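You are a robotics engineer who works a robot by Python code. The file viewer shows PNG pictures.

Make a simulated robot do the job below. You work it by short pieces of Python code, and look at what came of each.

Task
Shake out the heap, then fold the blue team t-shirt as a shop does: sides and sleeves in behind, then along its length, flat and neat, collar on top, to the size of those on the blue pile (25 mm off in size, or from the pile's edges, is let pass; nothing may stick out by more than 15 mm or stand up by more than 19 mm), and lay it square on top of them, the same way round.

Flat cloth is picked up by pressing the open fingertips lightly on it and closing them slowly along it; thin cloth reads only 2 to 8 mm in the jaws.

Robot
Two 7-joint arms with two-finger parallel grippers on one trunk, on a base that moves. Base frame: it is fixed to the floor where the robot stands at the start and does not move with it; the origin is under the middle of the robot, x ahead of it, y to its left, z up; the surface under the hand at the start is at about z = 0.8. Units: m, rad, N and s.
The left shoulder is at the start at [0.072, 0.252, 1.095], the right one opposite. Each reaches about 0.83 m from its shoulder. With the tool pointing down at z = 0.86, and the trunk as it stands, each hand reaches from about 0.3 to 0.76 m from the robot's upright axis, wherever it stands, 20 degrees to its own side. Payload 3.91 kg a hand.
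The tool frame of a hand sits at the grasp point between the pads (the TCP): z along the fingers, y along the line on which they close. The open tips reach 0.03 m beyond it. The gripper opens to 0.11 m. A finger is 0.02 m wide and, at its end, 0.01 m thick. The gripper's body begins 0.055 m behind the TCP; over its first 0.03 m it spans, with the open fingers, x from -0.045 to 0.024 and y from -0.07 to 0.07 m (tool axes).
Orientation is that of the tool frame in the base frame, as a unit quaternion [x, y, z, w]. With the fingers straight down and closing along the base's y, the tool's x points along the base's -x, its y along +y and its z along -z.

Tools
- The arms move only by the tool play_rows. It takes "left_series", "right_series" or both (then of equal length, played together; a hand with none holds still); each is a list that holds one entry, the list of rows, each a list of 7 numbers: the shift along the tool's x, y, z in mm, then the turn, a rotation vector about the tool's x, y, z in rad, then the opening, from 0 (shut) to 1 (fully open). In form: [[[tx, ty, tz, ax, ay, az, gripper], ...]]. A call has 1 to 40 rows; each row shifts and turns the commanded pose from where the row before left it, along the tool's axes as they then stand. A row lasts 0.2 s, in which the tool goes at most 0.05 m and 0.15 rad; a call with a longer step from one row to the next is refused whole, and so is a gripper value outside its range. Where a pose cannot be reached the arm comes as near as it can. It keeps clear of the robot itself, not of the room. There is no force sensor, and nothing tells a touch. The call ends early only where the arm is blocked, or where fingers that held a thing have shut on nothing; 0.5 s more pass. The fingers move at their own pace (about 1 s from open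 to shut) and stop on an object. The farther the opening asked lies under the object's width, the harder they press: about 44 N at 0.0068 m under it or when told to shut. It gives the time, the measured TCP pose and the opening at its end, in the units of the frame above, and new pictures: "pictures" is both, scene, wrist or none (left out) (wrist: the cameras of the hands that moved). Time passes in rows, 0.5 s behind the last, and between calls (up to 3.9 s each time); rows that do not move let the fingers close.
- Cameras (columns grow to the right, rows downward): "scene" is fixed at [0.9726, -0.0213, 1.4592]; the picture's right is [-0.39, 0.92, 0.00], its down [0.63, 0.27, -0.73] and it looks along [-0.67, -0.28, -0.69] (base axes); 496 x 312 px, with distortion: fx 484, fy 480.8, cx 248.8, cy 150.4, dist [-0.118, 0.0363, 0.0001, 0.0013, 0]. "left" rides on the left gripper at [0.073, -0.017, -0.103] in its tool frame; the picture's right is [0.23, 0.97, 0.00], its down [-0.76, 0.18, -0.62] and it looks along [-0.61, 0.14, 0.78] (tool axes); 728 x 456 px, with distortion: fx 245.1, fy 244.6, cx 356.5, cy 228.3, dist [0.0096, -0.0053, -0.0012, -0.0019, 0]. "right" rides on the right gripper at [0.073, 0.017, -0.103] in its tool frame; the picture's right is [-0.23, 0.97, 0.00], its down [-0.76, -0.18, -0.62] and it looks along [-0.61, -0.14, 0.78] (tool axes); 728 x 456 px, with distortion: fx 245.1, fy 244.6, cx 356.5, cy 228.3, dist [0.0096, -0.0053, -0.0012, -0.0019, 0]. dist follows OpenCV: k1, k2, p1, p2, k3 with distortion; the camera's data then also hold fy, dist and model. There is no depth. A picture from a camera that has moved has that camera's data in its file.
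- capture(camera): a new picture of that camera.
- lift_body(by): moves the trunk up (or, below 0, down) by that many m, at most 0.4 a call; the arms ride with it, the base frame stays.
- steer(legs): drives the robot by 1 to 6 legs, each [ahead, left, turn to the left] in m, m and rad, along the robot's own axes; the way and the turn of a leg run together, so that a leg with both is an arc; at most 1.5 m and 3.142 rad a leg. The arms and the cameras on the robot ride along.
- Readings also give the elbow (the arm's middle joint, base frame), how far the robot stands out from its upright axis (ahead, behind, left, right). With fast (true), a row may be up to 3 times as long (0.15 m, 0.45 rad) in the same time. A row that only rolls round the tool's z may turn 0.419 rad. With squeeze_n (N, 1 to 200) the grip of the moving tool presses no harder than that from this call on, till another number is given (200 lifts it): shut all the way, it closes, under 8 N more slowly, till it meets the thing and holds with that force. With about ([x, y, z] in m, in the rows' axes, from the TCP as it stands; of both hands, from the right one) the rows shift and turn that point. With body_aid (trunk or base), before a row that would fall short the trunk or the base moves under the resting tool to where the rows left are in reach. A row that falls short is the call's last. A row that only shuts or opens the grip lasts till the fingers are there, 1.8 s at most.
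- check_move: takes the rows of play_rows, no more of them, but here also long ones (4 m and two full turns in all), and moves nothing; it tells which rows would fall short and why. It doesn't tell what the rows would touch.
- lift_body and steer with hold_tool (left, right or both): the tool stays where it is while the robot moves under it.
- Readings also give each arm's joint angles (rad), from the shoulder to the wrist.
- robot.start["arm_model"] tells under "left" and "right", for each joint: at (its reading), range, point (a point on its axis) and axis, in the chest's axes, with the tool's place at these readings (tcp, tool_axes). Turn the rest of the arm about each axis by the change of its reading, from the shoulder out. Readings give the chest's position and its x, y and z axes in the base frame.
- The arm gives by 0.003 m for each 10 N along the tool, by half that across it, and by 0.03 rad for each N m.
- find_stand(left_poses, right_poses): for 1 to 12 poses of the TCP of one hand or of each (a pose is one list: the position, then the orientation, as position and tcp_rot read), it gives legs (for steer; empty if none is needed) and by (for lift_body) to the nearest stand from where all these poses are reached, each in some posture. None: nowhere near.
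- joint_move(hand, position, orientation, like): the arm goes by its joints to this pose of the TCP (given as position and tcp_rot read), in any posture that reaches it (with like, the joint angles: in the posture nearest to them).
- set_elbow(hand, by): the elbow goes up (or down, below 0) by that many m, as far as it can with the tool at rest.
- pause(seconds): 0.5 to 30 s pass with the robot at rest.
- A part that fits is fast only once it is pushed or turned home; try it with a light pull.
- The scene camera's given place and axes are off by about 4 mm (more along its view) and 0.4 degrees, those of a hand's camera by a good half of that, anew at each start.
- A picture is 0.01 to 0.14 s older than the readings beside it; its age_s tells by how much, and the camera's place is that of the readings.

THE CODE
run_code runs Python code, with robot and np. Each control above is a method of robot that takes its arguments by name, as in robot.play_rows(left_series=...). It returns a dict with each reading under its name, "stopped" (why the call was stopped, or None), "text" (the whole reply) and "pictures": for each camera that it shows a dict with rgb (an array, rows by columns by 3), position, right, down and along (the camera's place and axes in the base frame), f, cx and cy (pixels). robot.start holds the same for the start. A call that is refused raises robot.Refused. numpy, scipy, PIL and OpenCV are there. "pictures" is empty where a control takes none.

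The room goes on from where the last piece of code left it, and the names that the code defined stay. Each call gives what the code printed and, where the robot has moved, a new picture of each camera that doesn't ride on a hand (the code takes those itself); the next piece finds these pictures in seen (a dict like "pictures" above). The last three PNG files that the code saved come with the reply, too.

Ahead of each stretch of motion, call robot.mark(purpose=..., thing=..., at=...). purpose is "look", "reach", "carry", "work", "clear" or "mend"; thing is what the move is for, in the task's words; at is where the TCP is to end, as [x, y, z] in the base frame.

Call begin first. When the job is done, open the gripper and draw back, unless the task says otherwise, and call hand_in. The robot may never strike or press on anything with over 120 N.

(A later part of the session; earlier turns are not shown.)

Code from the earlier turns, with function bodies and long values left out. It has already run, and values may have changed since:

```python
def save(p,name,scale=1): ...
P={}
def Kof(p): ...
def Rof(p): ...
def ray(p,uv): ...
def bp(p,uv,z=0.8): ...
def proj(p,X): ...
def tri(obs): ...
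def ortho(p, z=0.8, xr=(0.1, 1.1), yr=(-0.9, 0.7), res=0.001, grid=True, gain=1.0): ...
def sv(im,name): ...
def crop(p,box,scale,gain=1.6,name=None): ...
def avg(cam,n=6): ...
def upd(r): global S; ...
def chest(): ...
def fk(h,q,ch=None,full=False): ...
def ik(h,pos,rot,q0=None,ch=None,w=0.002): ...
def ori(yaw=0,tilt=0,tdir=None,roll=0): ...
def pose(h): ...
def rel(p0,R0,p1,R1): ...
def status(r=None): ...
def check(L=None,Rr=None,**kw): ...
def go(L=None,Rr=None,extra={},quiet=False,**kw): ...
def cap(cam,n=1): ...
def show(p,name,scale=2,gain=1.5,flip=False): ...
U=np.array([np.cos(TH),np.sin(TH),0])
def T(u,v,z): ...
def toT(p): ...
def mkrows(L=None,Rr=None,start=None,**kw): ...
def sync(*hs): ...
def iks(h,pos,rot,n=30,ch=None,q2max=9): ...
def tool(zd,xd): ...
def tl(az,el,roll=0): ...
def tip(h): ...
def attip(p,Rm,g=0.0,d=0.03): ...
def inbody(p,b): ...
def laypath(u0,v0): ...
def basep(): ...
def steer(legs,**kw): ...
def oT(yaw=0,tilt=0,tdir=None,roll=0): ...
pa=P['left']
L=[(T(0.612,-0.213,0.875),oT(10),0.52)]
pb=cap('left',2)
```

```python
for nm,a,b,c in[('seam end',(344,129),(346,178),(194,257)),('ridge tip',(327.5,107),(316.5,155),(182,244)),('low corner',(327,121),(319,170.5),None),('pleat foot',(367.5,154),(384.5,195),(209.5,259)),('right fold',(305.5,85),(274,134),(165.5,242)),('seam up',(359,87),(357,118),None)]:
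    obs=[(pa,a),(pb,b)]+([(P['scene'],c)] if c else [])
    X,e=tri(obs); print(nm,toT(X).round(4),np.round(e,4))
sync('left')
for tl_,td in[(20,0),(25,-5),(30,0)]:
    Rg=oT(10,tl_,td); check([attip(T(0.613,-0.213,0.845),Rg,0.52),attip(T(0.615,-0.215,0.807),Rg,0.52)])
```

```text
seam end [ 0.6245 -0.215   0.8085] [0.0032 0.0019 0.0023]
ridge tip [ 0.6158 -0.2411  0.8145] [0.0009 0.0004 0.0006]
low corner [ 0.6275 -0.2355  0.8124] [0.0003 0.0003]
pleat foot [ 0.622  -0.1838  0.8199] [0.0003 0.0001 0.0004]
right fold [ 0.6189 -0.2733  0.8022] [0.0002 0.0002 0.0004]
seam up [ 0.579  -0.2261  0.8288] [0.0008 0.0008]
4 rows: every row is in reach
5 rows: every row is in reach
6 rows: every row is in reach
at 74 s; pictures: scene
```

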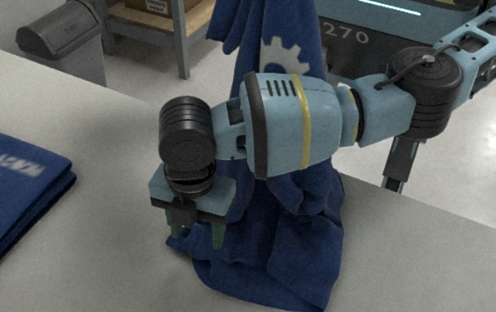

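```python
Rg=oT(10,20,8)
go([attip(T(0.610,-0.216,0.832),Rg,0.54)],rstep=0.13)
crop(cap('left',2),(260,80,460,260),5,1.7,'a.png')
```

```text
3 rows
left [0.5762, -0.2741, 0.8604] w 0.06 q [2.08, -0.16, -1.74, 1.11, -1.87, 1.37, -1.64] elb [0.421, 0.015, 1.0841]  err mm [-0.  -0.2  0.2] rot 0.006
right [0.362, -0.2556, 1.2696] w 0.0026 q [0.36, 2.13, 0.84, 2.25, -0.24, 0.45, -0.53] elb [0.0788, -0.645, 1.2849]  err mm [-0.6  0.2 -0.2] rot 0.001
t 75.2 chest [0.0642, -0.1186, 1.1055] base [0.0069, -0.1151, -0.098]
at 75 s; pictures: scene, a.png
```

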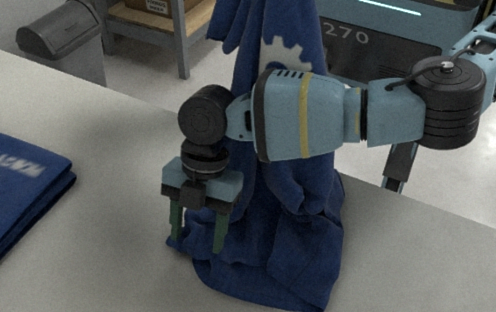

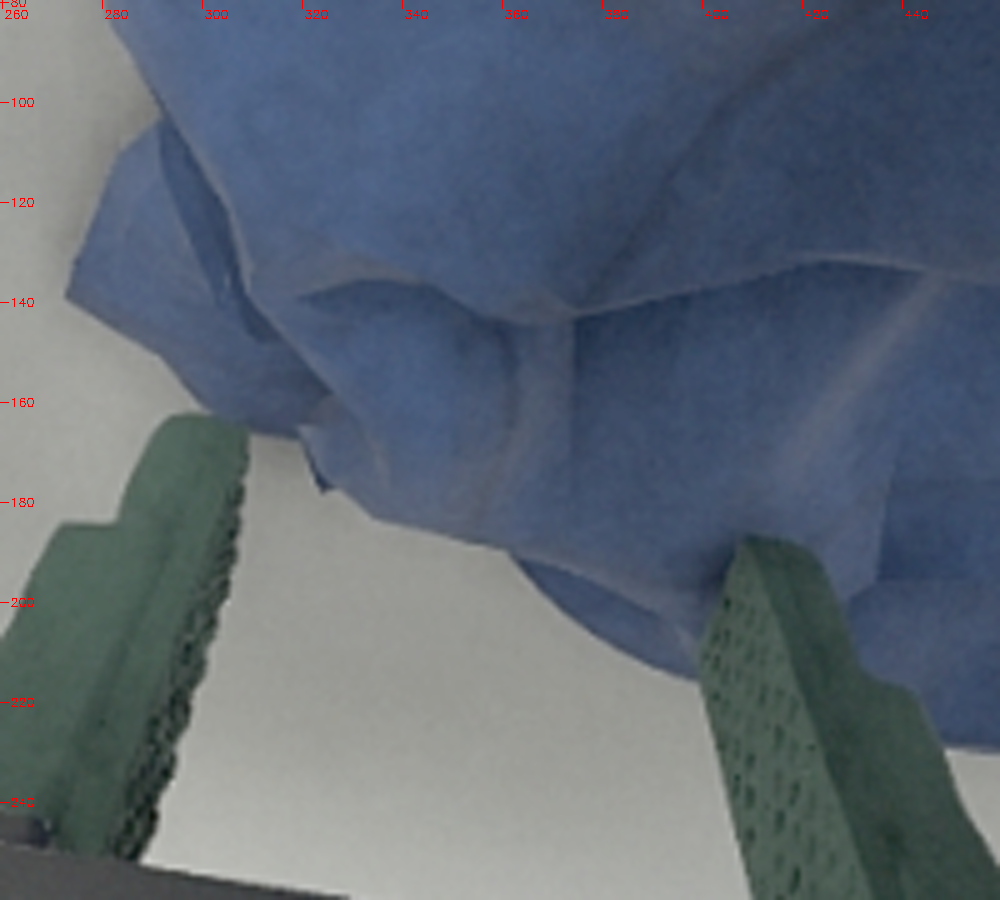

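```python
go([attip(T(0.611,-0.217,0.809),Rg,0.54)],step=0.012)
crop(cap('left',2),(260,80,460,260),5,1.7,'a.png'); crop(cap('scene',3),(130,170,300,312),6,2.0,'b.png')
```

```text
2 rows
left [0.5765, -0.2749, 0.8383] w 0.057 q [2.04, -0.17, -1.76, 1.08, -1.89, 1.34, -1.64] elb [0.4181, 0.012, 1.0719]  err mm [-0.6  0.1  1.1] rot 0.008
right [0.3616, -0.2556, 1.2697] w 0.0026 q [0.36, 2.13, 0.84, 2.25, -0.24, 0.45, -0.53] elb [0.0788, -0.645, 1.2849]  err mm [-1.   0.2 -0.1] rot 0.002
t 76.5 chest [0.064, -0.1186, 1.1055] base [0.0069, -0.1151, -0.098]
at 77 s; pictures: scene, a.png, b.png
```

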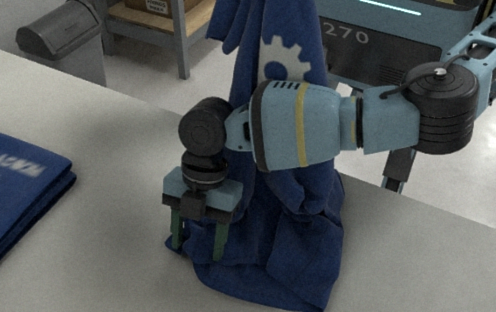

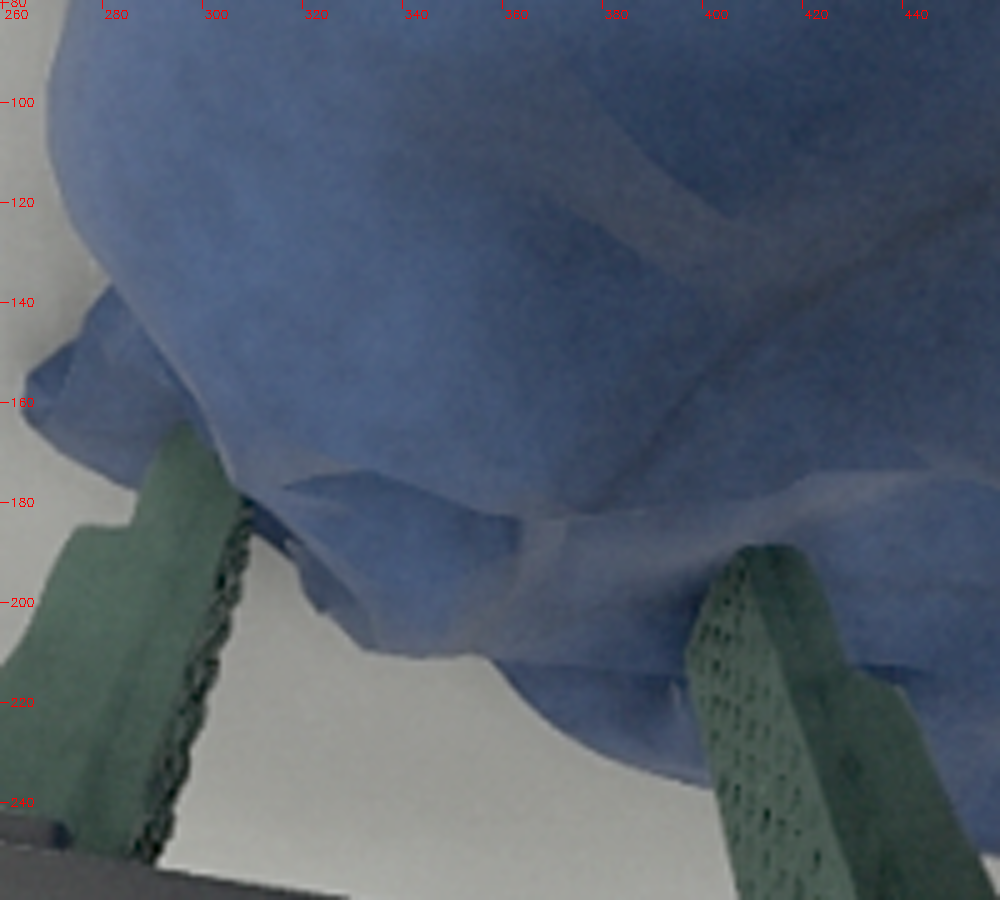

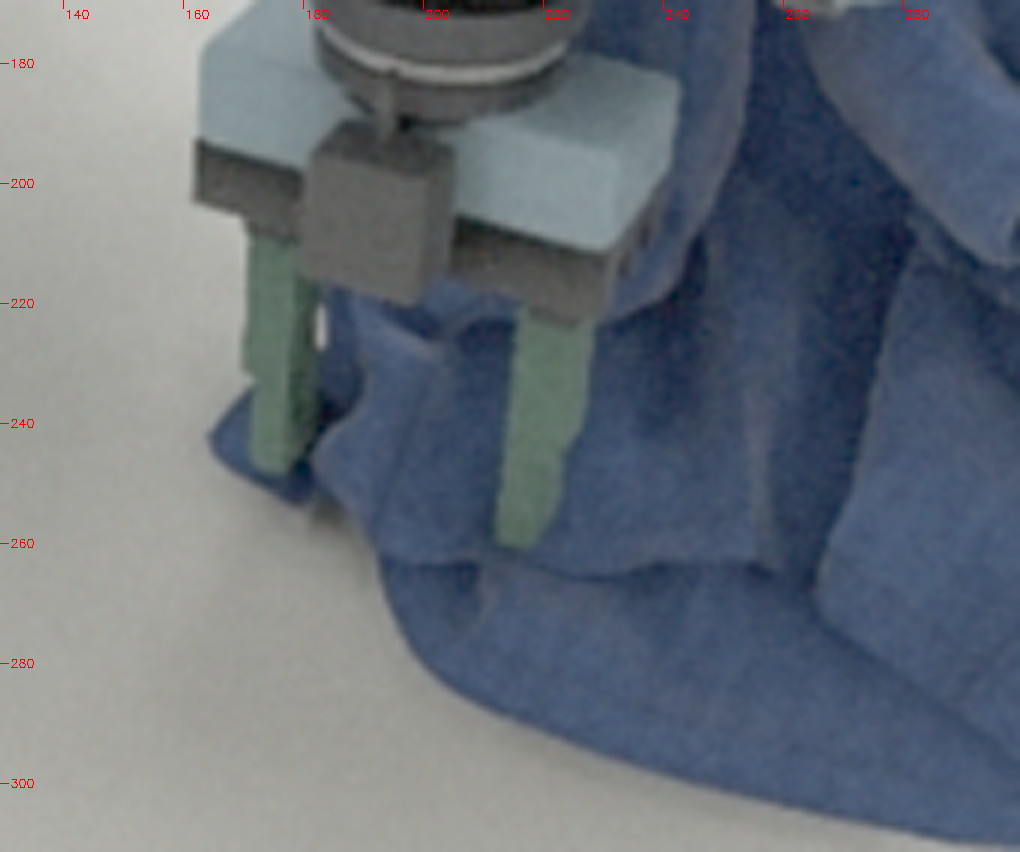

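```python
go([attip(T(0.608,-0.217,0.808),Rg,0.0),(None,None,0.0)],ns=[6,1])
crop(cap('scene',3),(130,170,300,312),6,2.0,'a.png')
robot.mark(purpose='work',thing='blue team t-shirt (lift the hem corner)',at=T(0.60,-0.2,0.90).tolist())
go([attip(T(0.61,-0.20,0.875),Rg,0.0)],step=0.025)
crop(cap('left',2),(230,40,500,280),4,1.7,'b.png'); crop(cap('scene',3),(130,170,350,312),6,2.0,'c.png')
```

```text
7 rows
left [0.5741, -0.2752, 0.8384] w 0.0036 q [2.04, -0.17, -1.76, 1.1, -1.9, 1.34, -1.62] elb [0.4192, 0.0129, 1.072]  err mm [-0.  -0.5  2.2] rot 0.007
right [0.3615, -0.2556, 1.2698] w 0.0026 q [0.36, 2.13, 0.84, 2.25, -0.24, 0.45, -0.53] elb [0.0788, -0.645, 1.2849]  err mm [-1.1  0.2  0. ] rot 0.002
t 80.7 chest [0.0639, -0.1186, 1.1055] base [0.0069, -0.1151, -0.098]
3 rows
left [0.5778, -0.2579, 0.9036] w 0.0036 q [2.15, -0.1, -1.69, 1.2, -1.83, 1.43, -1.64] elb [0.427, 0.0361, 1.1091]  err mm [0.  0.1 0.4] rot 0.007
right [0.3618, -0.2557, 1.2697] w 0.0026 q [0.36, 2.13, 0.84, 2.25, -0.24, 0.45, -0.53] elb [0.0791, -0.645, 1.2839]  err mm [-0.8  0.1 -0.1] rot 0.002
t 81.8 chest [0.0641, -0.1186, 1.1055] base [0.0069, -0.1151, -0.098]
at 82 s; pictures: scene, a.png, b.png, c.png
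```

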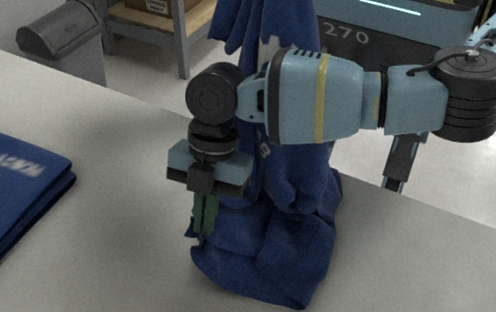

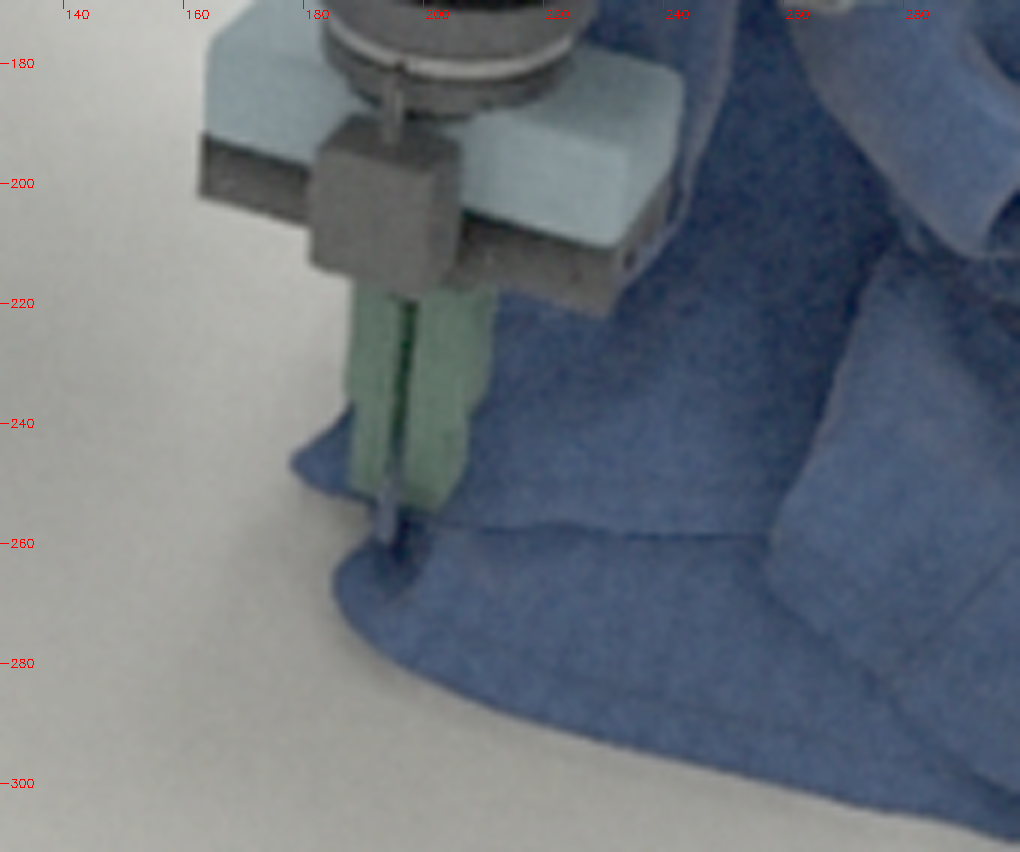

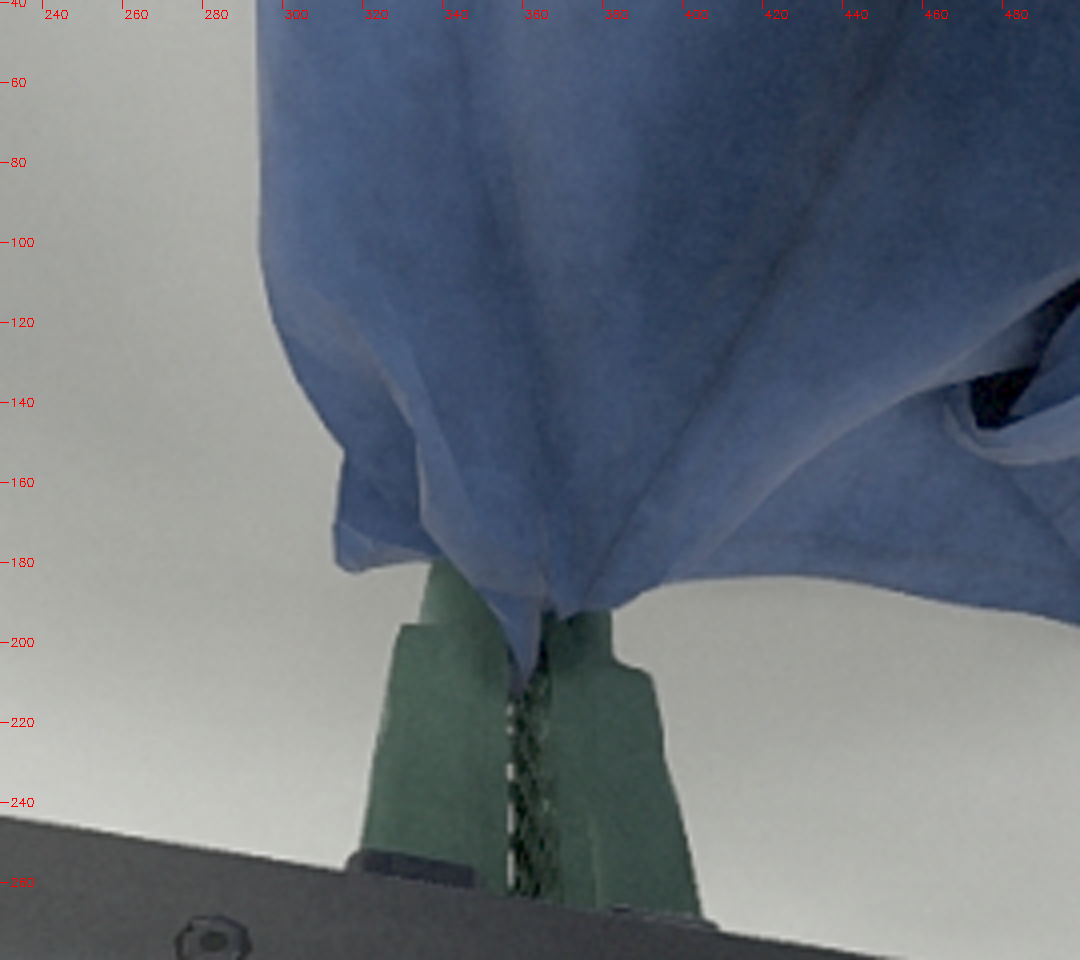

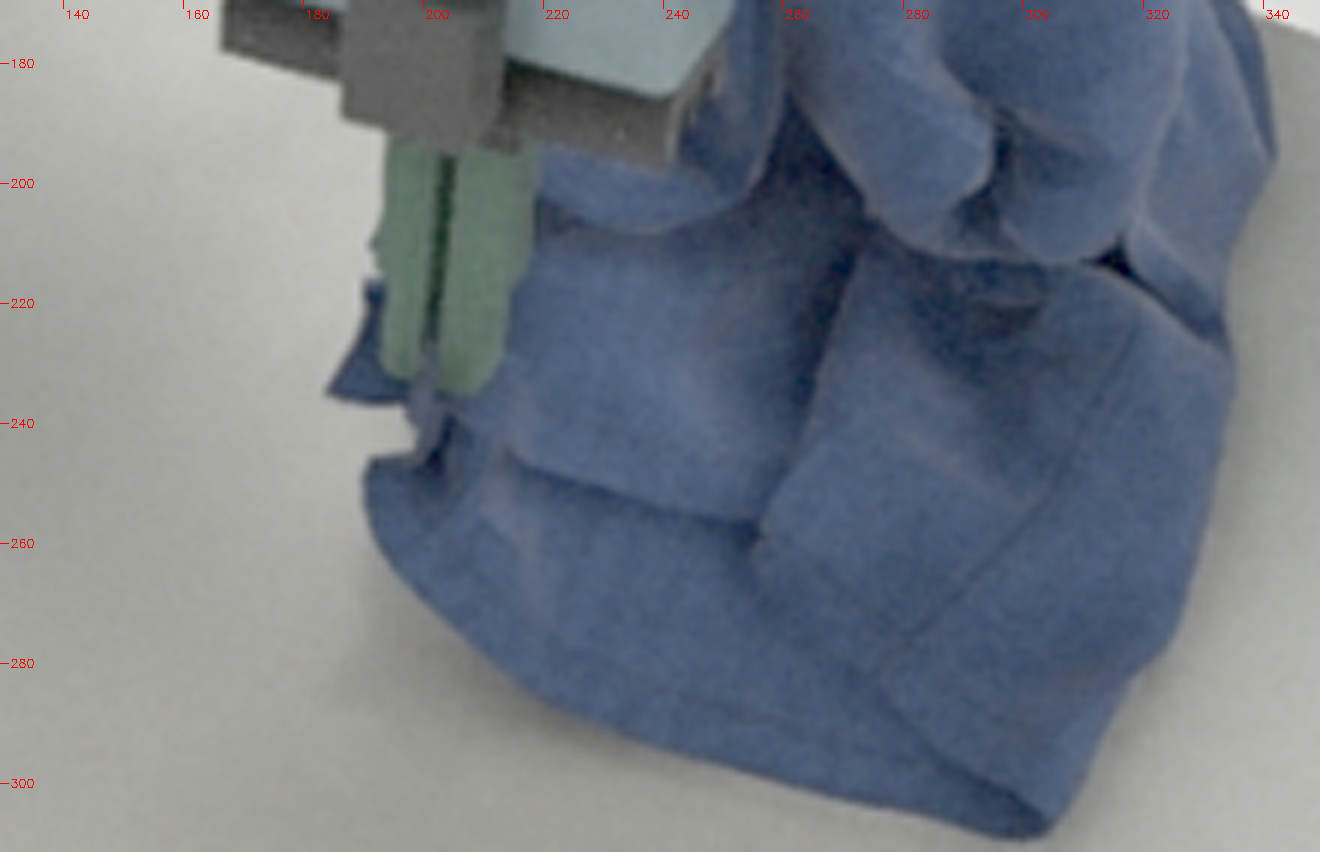

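```python
print(np.linalg.norm(tip('left')-tip('right')),toT(tip('right')))
L=[attip(T(0.58,-0.05,1.02),oT(40,25,-30)),attip(T(0.52,0.18,1.25),tl(-65,45))]
Rr=[attip(T(0.44,-0.27,1.27),tl(68,20)),attip(T(0.52,-0.38,1.25),tl(65,25))]
r=check(L,Rr)
if 'short' not in r['text']:
    robot.mark(purpose='work',thing='blue team t-shirt (spread its side between the hands)',at=L[-1][0].tolist())
    go(L,Rr,step=0.04)
    show(cap('left',1),'a.png'); show(cap('right',2),'b.png'); show(cap('scene',3),'c.png',3,1.7)
```

```text
0.4413123560162136 [ 0.39445469 -0.19306179  1.26039943]
17 rows: every row is in reach
18 rows
left [0.5277, 0.1475, 1.2725] w 0.0033 q [2.48, 1.04, -1.09, 1.5, -1.0, 1.67, -0.36] elb [0.306, 0.3849, 1.18]  err mm [-0.1 -1.8  1.3] rot 0.001
right [0.4671, -0.45, 1.2621] w 0.0026 q [0.2, 2.01, 0.74, 1.7, -0.31, 1.0, -0.83] elb [0.097, -0.669, 1.239]  err mm [-0.3  1.5 -0.6] rot 0.009
t 86.3 chest [0.0643, -0.1187, 1.1047] base [0.0069, -0.1151, -0.098]
at 88 s; pictures: scene, a.png, b.png, c.png
```

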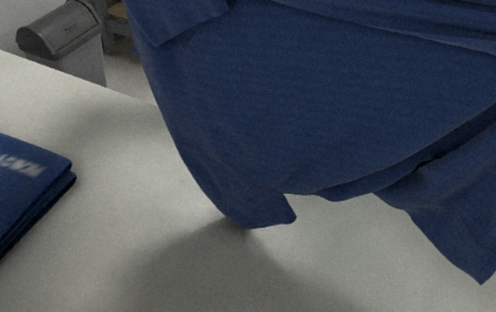

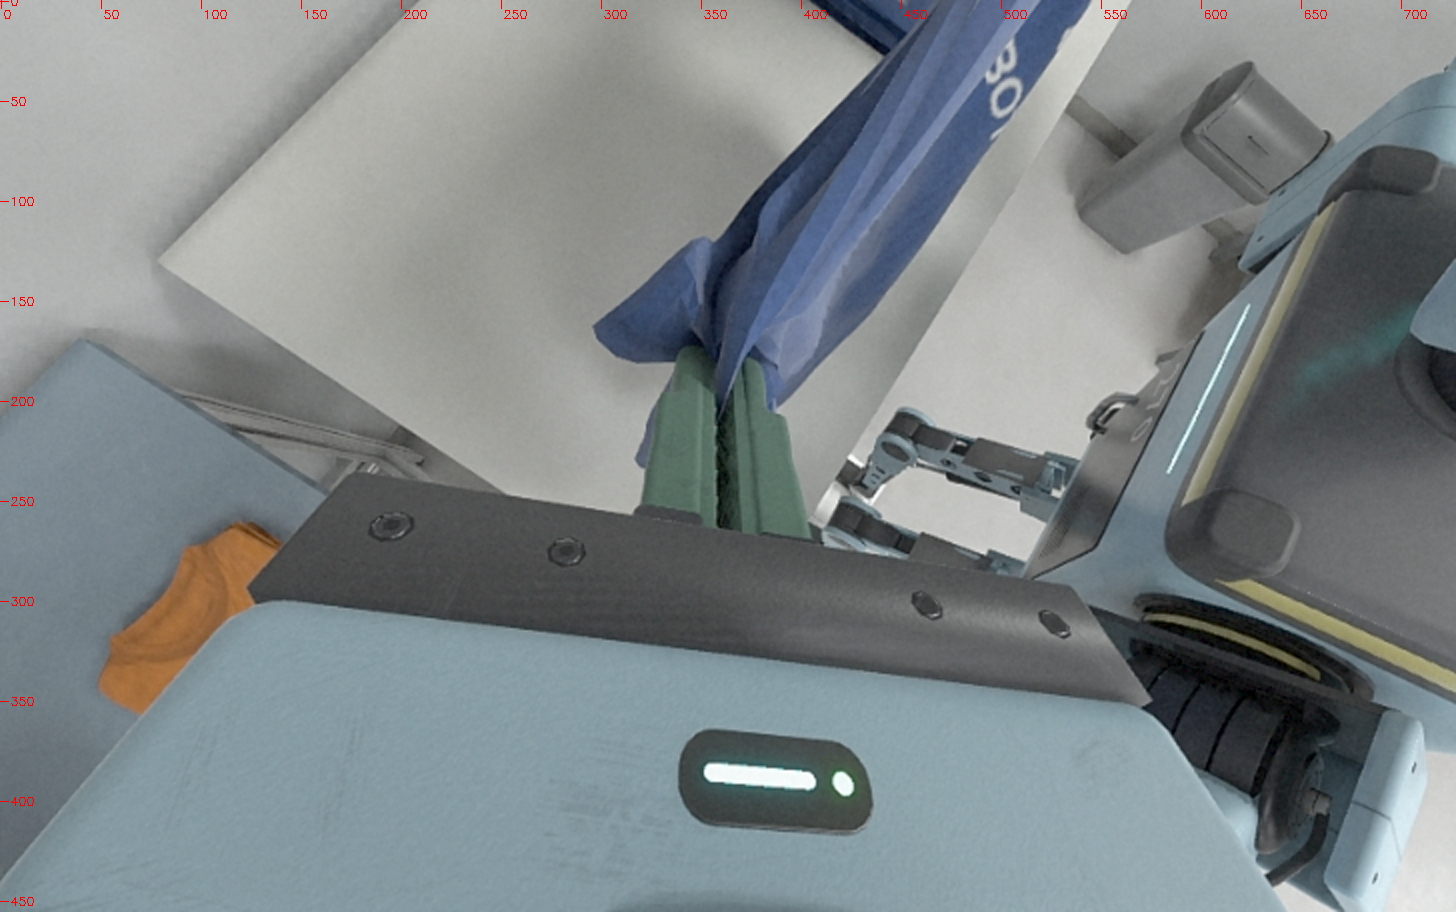

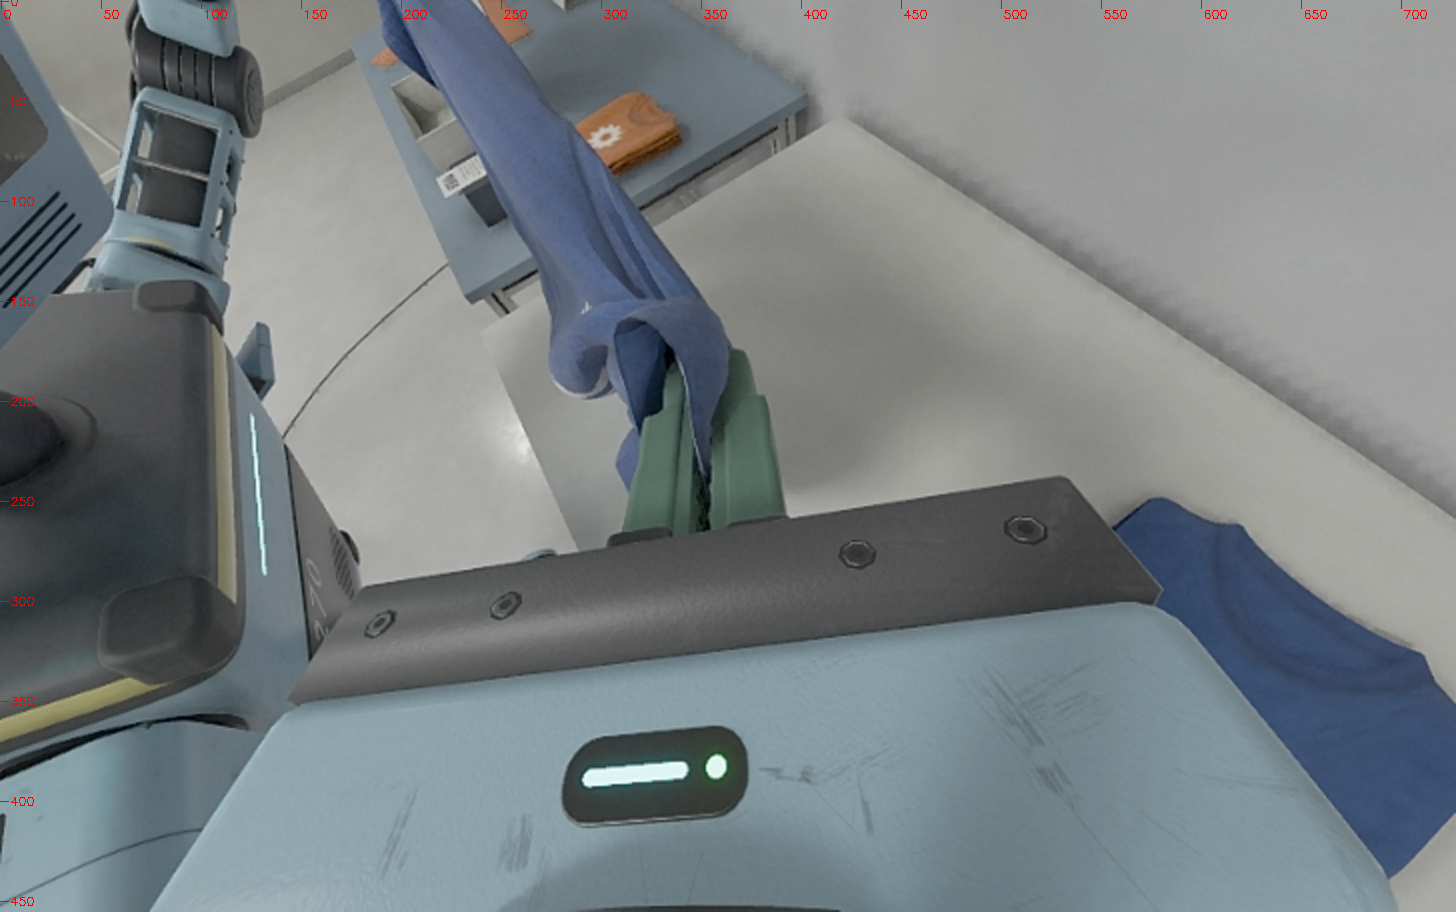

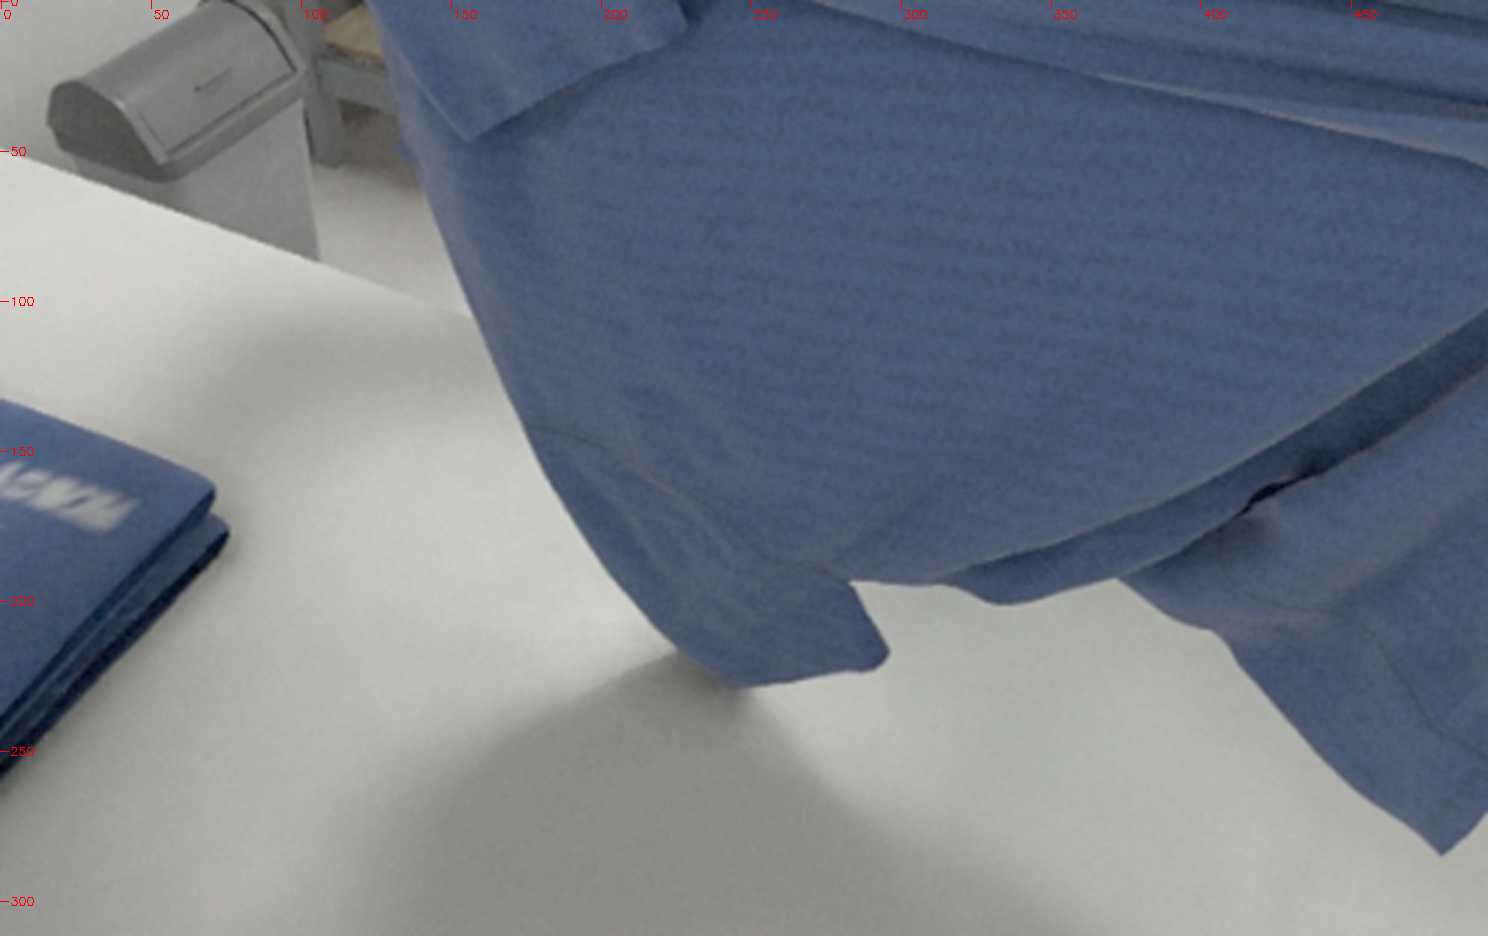

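```python
crop(cap('left',3),(270,20,490,250),5,1.5,'a.png'); ps=cap('scene',3); show(ps,'c.png',3,1.9)
d=ray(ps,[(243,229),(296,217),(283,193),(176,142),(480,284),(373,193),(156,46)]); o=ps['position']
t=(0.52-o@U)/(d@U); print(toT(o+d*t[:,None]).round(3))
```

```text
[[ 0.52  -0.181  0.781]
 [ 0.52  -0.086  0.87 ]
 [ 0.52  -0.111  0.914]
 [ 0.52  -0.302  0.935]
 [ 0.52   0.191  0.883]
 [ 0.52   0.017  0.981]
 [ 0.52  -0.315  1.111]]
at 89 s; pictures: a.png, c.png
```

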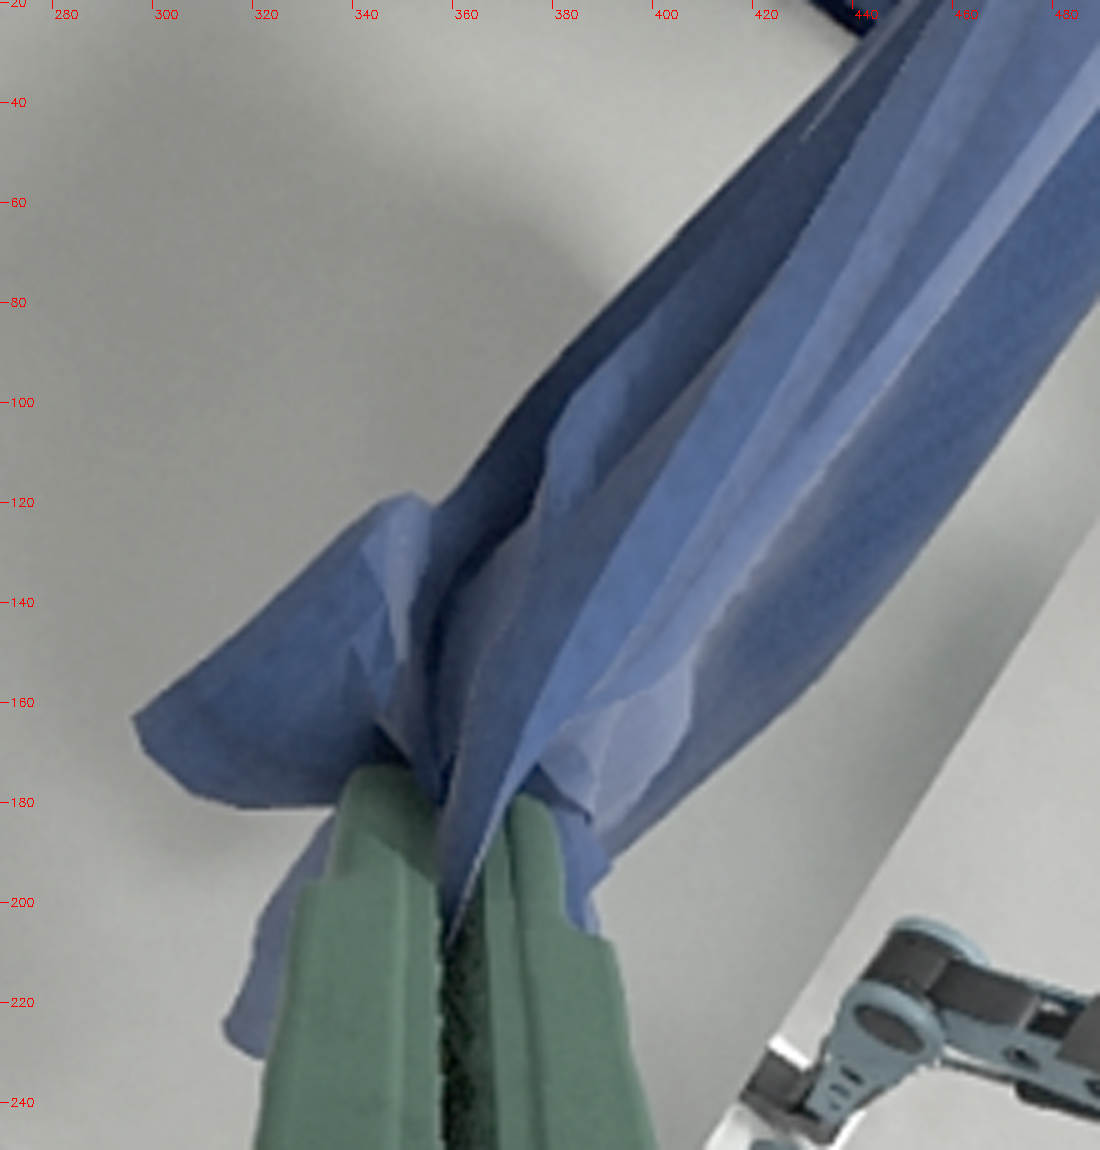

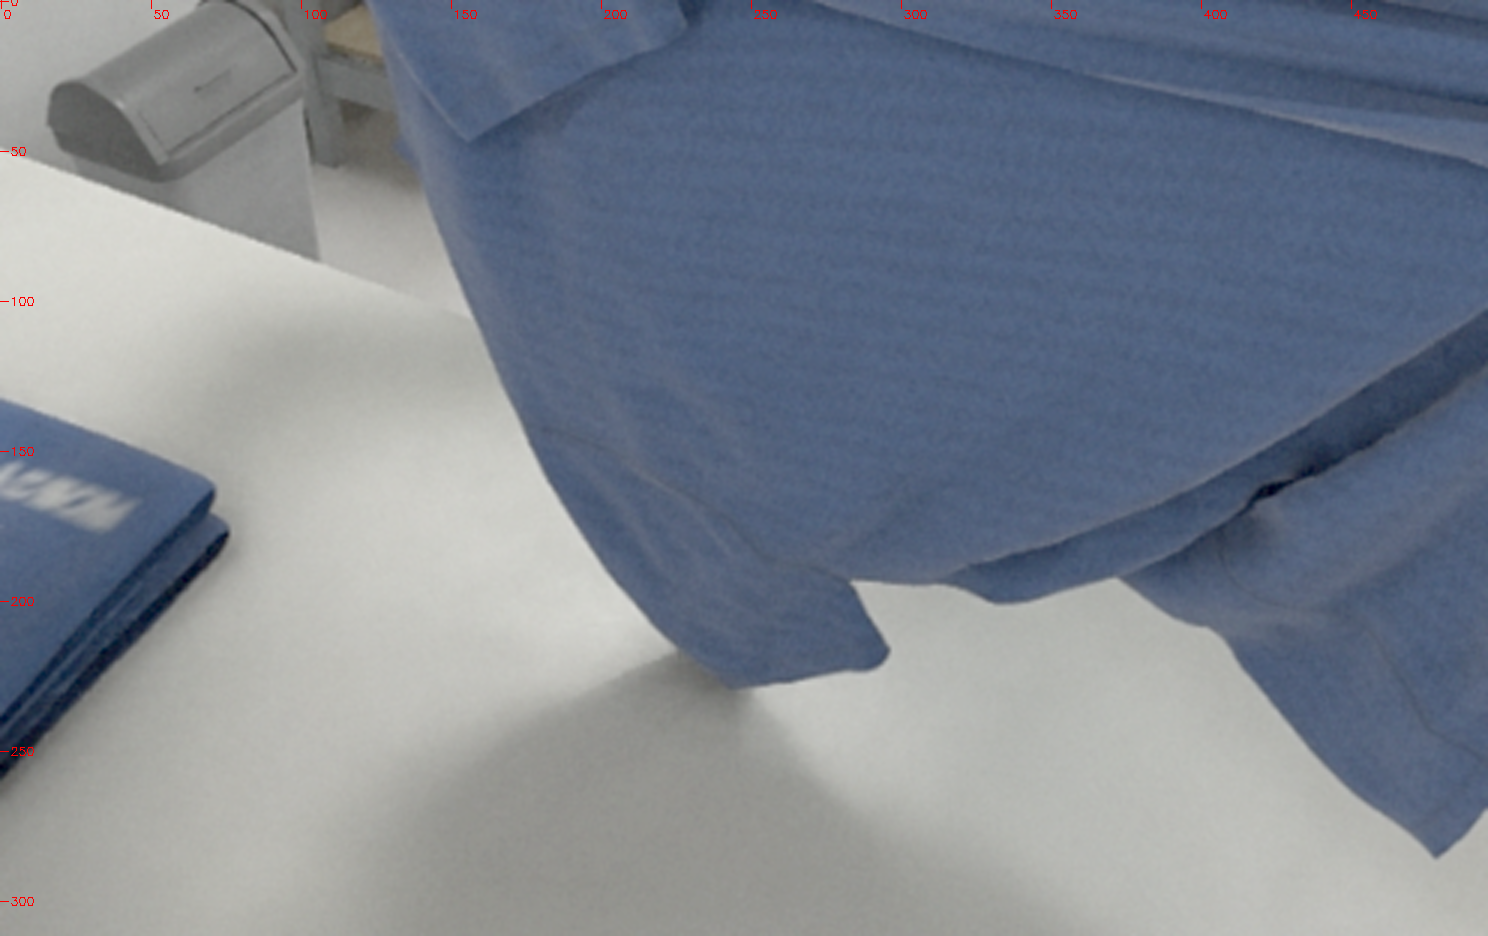

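```python
ub=0.018
def pair(rel_u,z,azl,ell,azr,elr,vl=0.177,vr=-0.378,u0=None):
    u0=ub if u0 is None else u0
    return attip(T(u0+rel_u,vl,z),tl(azl,ell)),attip(T(u0+rel_u,vr,z),tl(azr,elr))
for far in(0.62,0.66,0.70):
  for azr,elr in[(45,15),(30,10),(30,25)]:
    W=[pair(far,1.29,-45,30,azr,elr),pair(0.45,1.05,-60,45,55,35),pair(0.30,0.90,-75,55,75,50),pair(0.24,0.825,-80,55,80,55)]
    print(far,azr,elr,end=' '); check([w[0] for w in W],[w[1] for w in W])
```

```text
0.62 45 15 19 rows: left hand would fall short: row 16, 17, 18, 19 (row 16: joint 4 at its end (1 is at the shoulder); short by 0.011 m and 0.017 rad; the last pose is in reach with the trunk moved by 0.05 m; with body_aid the robot looks for a place from which the rows are in reach)
right hand would fall short: row 16, 17, 18, 19 (row 16: joint 4 at its end (1 is at the shoulder); short by 0.031 m and 0.07 rad; the last pose is in reach with the trunk moved by 0.1 m; with body_aid the robot looks for a place from which the rows are in reach)
0.62 30 10 21 rows: left hand would fall short: row 18, 19, 20, 21 (row 18: joint 4 at its end (1 is at the shoulder); short by 0.011 m and 0.017 rad; the last pose is in reach with the trunk moved by 0.05 m; with body_aid the robot looks for a place from which the rows are in reach)
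right hand would fall short: row 18, 19, 20, 21 (row 18: joint 4 at its end (1 is at the shoulder); short by 0.031 m and 0.07 rad; the last pose is in reach with the trunk moved by 0.1 m; with body_aid the robot looks for a place from which the rows are in reach)
0.62 30 25 20 rows: left hand would fall short: row 17, 18, 19, 20 (row 17: joint 4 at its end (1 is at the shoulder); short by 0.011 m and 0.017 rad; the last pose is in reach with the trunk moved by 0.05 m; with body_aid the robot looks for a place from which the rows are in reach)
right hand would fall short: row 17, 18, 19, 20 (row 17: joint 4 at its end (1 is at the shoulder); short by 0.031 m and 0.07 rad; the last pose is in reach with the trunk moved by 0.1 m; with body_aid the robot looks for a place from which the rows are in reach)
0.66 45 15 19 rows: left hand would fall short: row 16, 17, 18, 19 (row 16: joint 4 at its end (1 is at the shoulder); short by 0.011 m and 0.017 rad; the last pose is in reach with the trunk moved by 0.05 m; with body_aid the robot looks for a place from which the rows are in reach)
right hand would fall short: row 16, 17, 18, 19 (row 16: joint 4 at its end (1 is at the shoulder); short by 0.031 m and 0.07 rad; the last pose is in reach with the trunk moved by 0.1 m; with body_aid the robot looks for a place from which the rows are in reach)
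0.66 30 10 21 rows: left hand would fall short: row 18, 19, 20, 21 (row 18: joint 4 at its end (1 is at the shoulder); short by 0.011 m and 0.017 rad; the last pose is in reach with the trunk moved by 0.05 m; with body_aid the robot looks for a place from which the rows are in reach)
right hand would fall short: row 18, 19, 20, 21 (row 18: joint 4 at its end (1 is at the shoulder); short by 0.031 m and 0.07 rad; the last pose is in reach with the trunk moved by 0.1 m; with body_aid the robot looks for a place from which the rows are in reach)
0.66 30 25 20 rows: left hand would fall short: row 17, 18, 19, 20 (row 17: joint 4 at its end (1 is at the shoulder); short by 0.011 m and 0.017 rad; the last pose is in reach with the trunk moved by 0.05 m; with body_aid the robot looks for a place from which the rows are in reach)
right hand would fall short: row 17, 18, 19, 20 (row 17: joint 4 at its end (1 is at the shoulder); short by 0.031 m and 0.07 rad; the last pose is in reach with the trunk moved by 0.1 m; with body_aid the robot looks for a place from which the rows are in reach)
0.7 45 15 21 rows: left hand would fall short: row 18, 19, 20, 21 (row 18: joint 4 at its end (1 is at the shoulder); short by 0.011 m and 0.017 rad; the last pose is in reach with the trunk moved by 0.05 m; with body_aid the robot looks for a place from which the rows are in reach)
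right hand would fall short: row 18, 19, 20, 21 (row 18: joint 4 at its end (1 is at the shoulder); short by 0.031 m and 0.07 rad; the last pose is in reach with the trunk moved by 0.1 m; with body_aid the robot looks for a place from which the rows are in reach)
0.7 30 10 22 rows: left hand would fall short: row 19, 20, 21, 22 (row 19: joint 4 at its end (1 is at the shoulder); short by 0.011 m and 0.017 rad; the last pose is in reach with the trunk moved by 0.05 m; with body_aid the robot looks for a place from which the rows are in reach)
right hand would fall short: row 19, 20, 21, 22 (row 19: joint 4 at its end (1 is at the shoulder); short by 0.031 m and 0.07 rad; the last pose is in reach with the trunk moved by 0.1 m; with body_aid the robot looks for a place from which the rows are in reach)
0.7 30 25 21 rows: left hand would fall short: row 18, 19, 20, 21 (row 18: joint 4 at its end (1 is at the shoulder); short by 0.011 m and 0.017 rad; the last pose is in reach with the trunk moved by 0.05 m; with body_aid the robot looks for a place from which the rows are in reach)
right hand would fall short: row 18, 19, 20, 21 (row 18: joint 4 at its end (1 is at the shoulder); short by 0.031 m and 0.07 rad; the last pose is in reach with the trunk moved by 0.1 m; with body_aid the robot looks for a place from which the rows are in reach)
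at 89 s; pictures: scene
```

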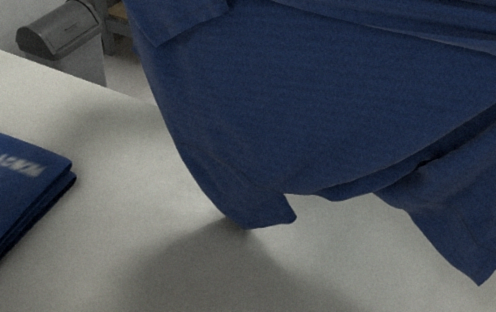

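```python
def lay(u0):
    W=[pair(0.735,1.29,-35,22,30,12,u0=u0),pair(0.66,1.205,-42,32,38,22,u0=u0),pair(0.46,1.01,-65,48,62,42,u0=u0),pair(0.275,0.825,-95,58,95,55,u0=u0)]
    return [w[0] for w in W],[w[1] for w in W]
r=check(*lay(ub))
```

```text
21 rows: every row is in reach
at 89 s; pictures: scene
```

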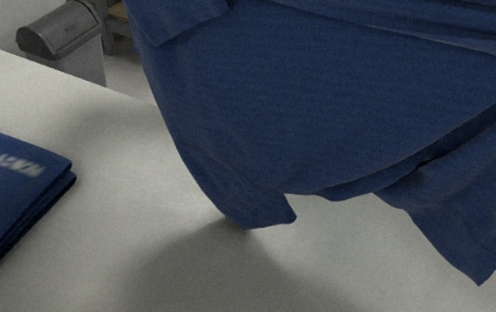

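```python
L,Rr=lay(ub)
robot.mark(purpose='carry',thing='blue team t-shirt (out over the table)',at=(Rr[0][0]+0.11*U).tolist())
go([pair(0.53,1.29,-60,40,60,22)[0],L[0]],[pair(0.53,1.29,-60,40,60,22)[1],Rr[0]],step=0.03)
r=steer([[0.105,0.0,0.0]])
show(cap('left',1),'a.png'); show(cap('right',2),'b.png')
```

```text
9 rows
left [0.7451, 0.12, 1.3027] w 0.0033 q [2.43, 0.74, -1.19, 1.03, -1.35, 1.08, -0.27] elb [0.3741, 0.3069, 1.1919]  err mm [-0.2 -2.1  1.5] rot 0.011
right [0.6866, -0.4575, 1.2955] w 0.0026 q [-0.12, 2.46, 0.73, 1.3, -0.25, 0.34, -0.66] elb [0.215, -0.5832, 1.299]  err mm [ 0.   3.1 -0.7] rot 0.009
t 90.9 chest [0.0644, -0.1187, 1.1051] base [0.0069, -0.1151, -0.098]
left [0.849, 0.1085, 1.3033] w 0.0033 q [2.43, 0.74, -1.19, 1.02, -1.35, 1.08, -0.27] elb [0.4791, 0.2952, 1.1919]  err mm [0. 0. 0.] rot 0.000
right [0.7894, -0.4696, 1.2966] w 0.0026 q [-0.12, 2.46, 0.72, 1.3, -0.25, 0.34, -0.66] elb [0.3178, -0.594, 1.299]  err mm [0. 0. 0.] rot 0.000
t 92.6 chest [0.1678, -0.1294, 1.105] base [0.1151, -0.1234, -0.104]
base in table frame [ 0.126 -0.112  0.   ] -0.008 stands out [0.74, 0.3, 0.53, 0.52]
at 94 s; pictures: scene, a.png, b.png
```

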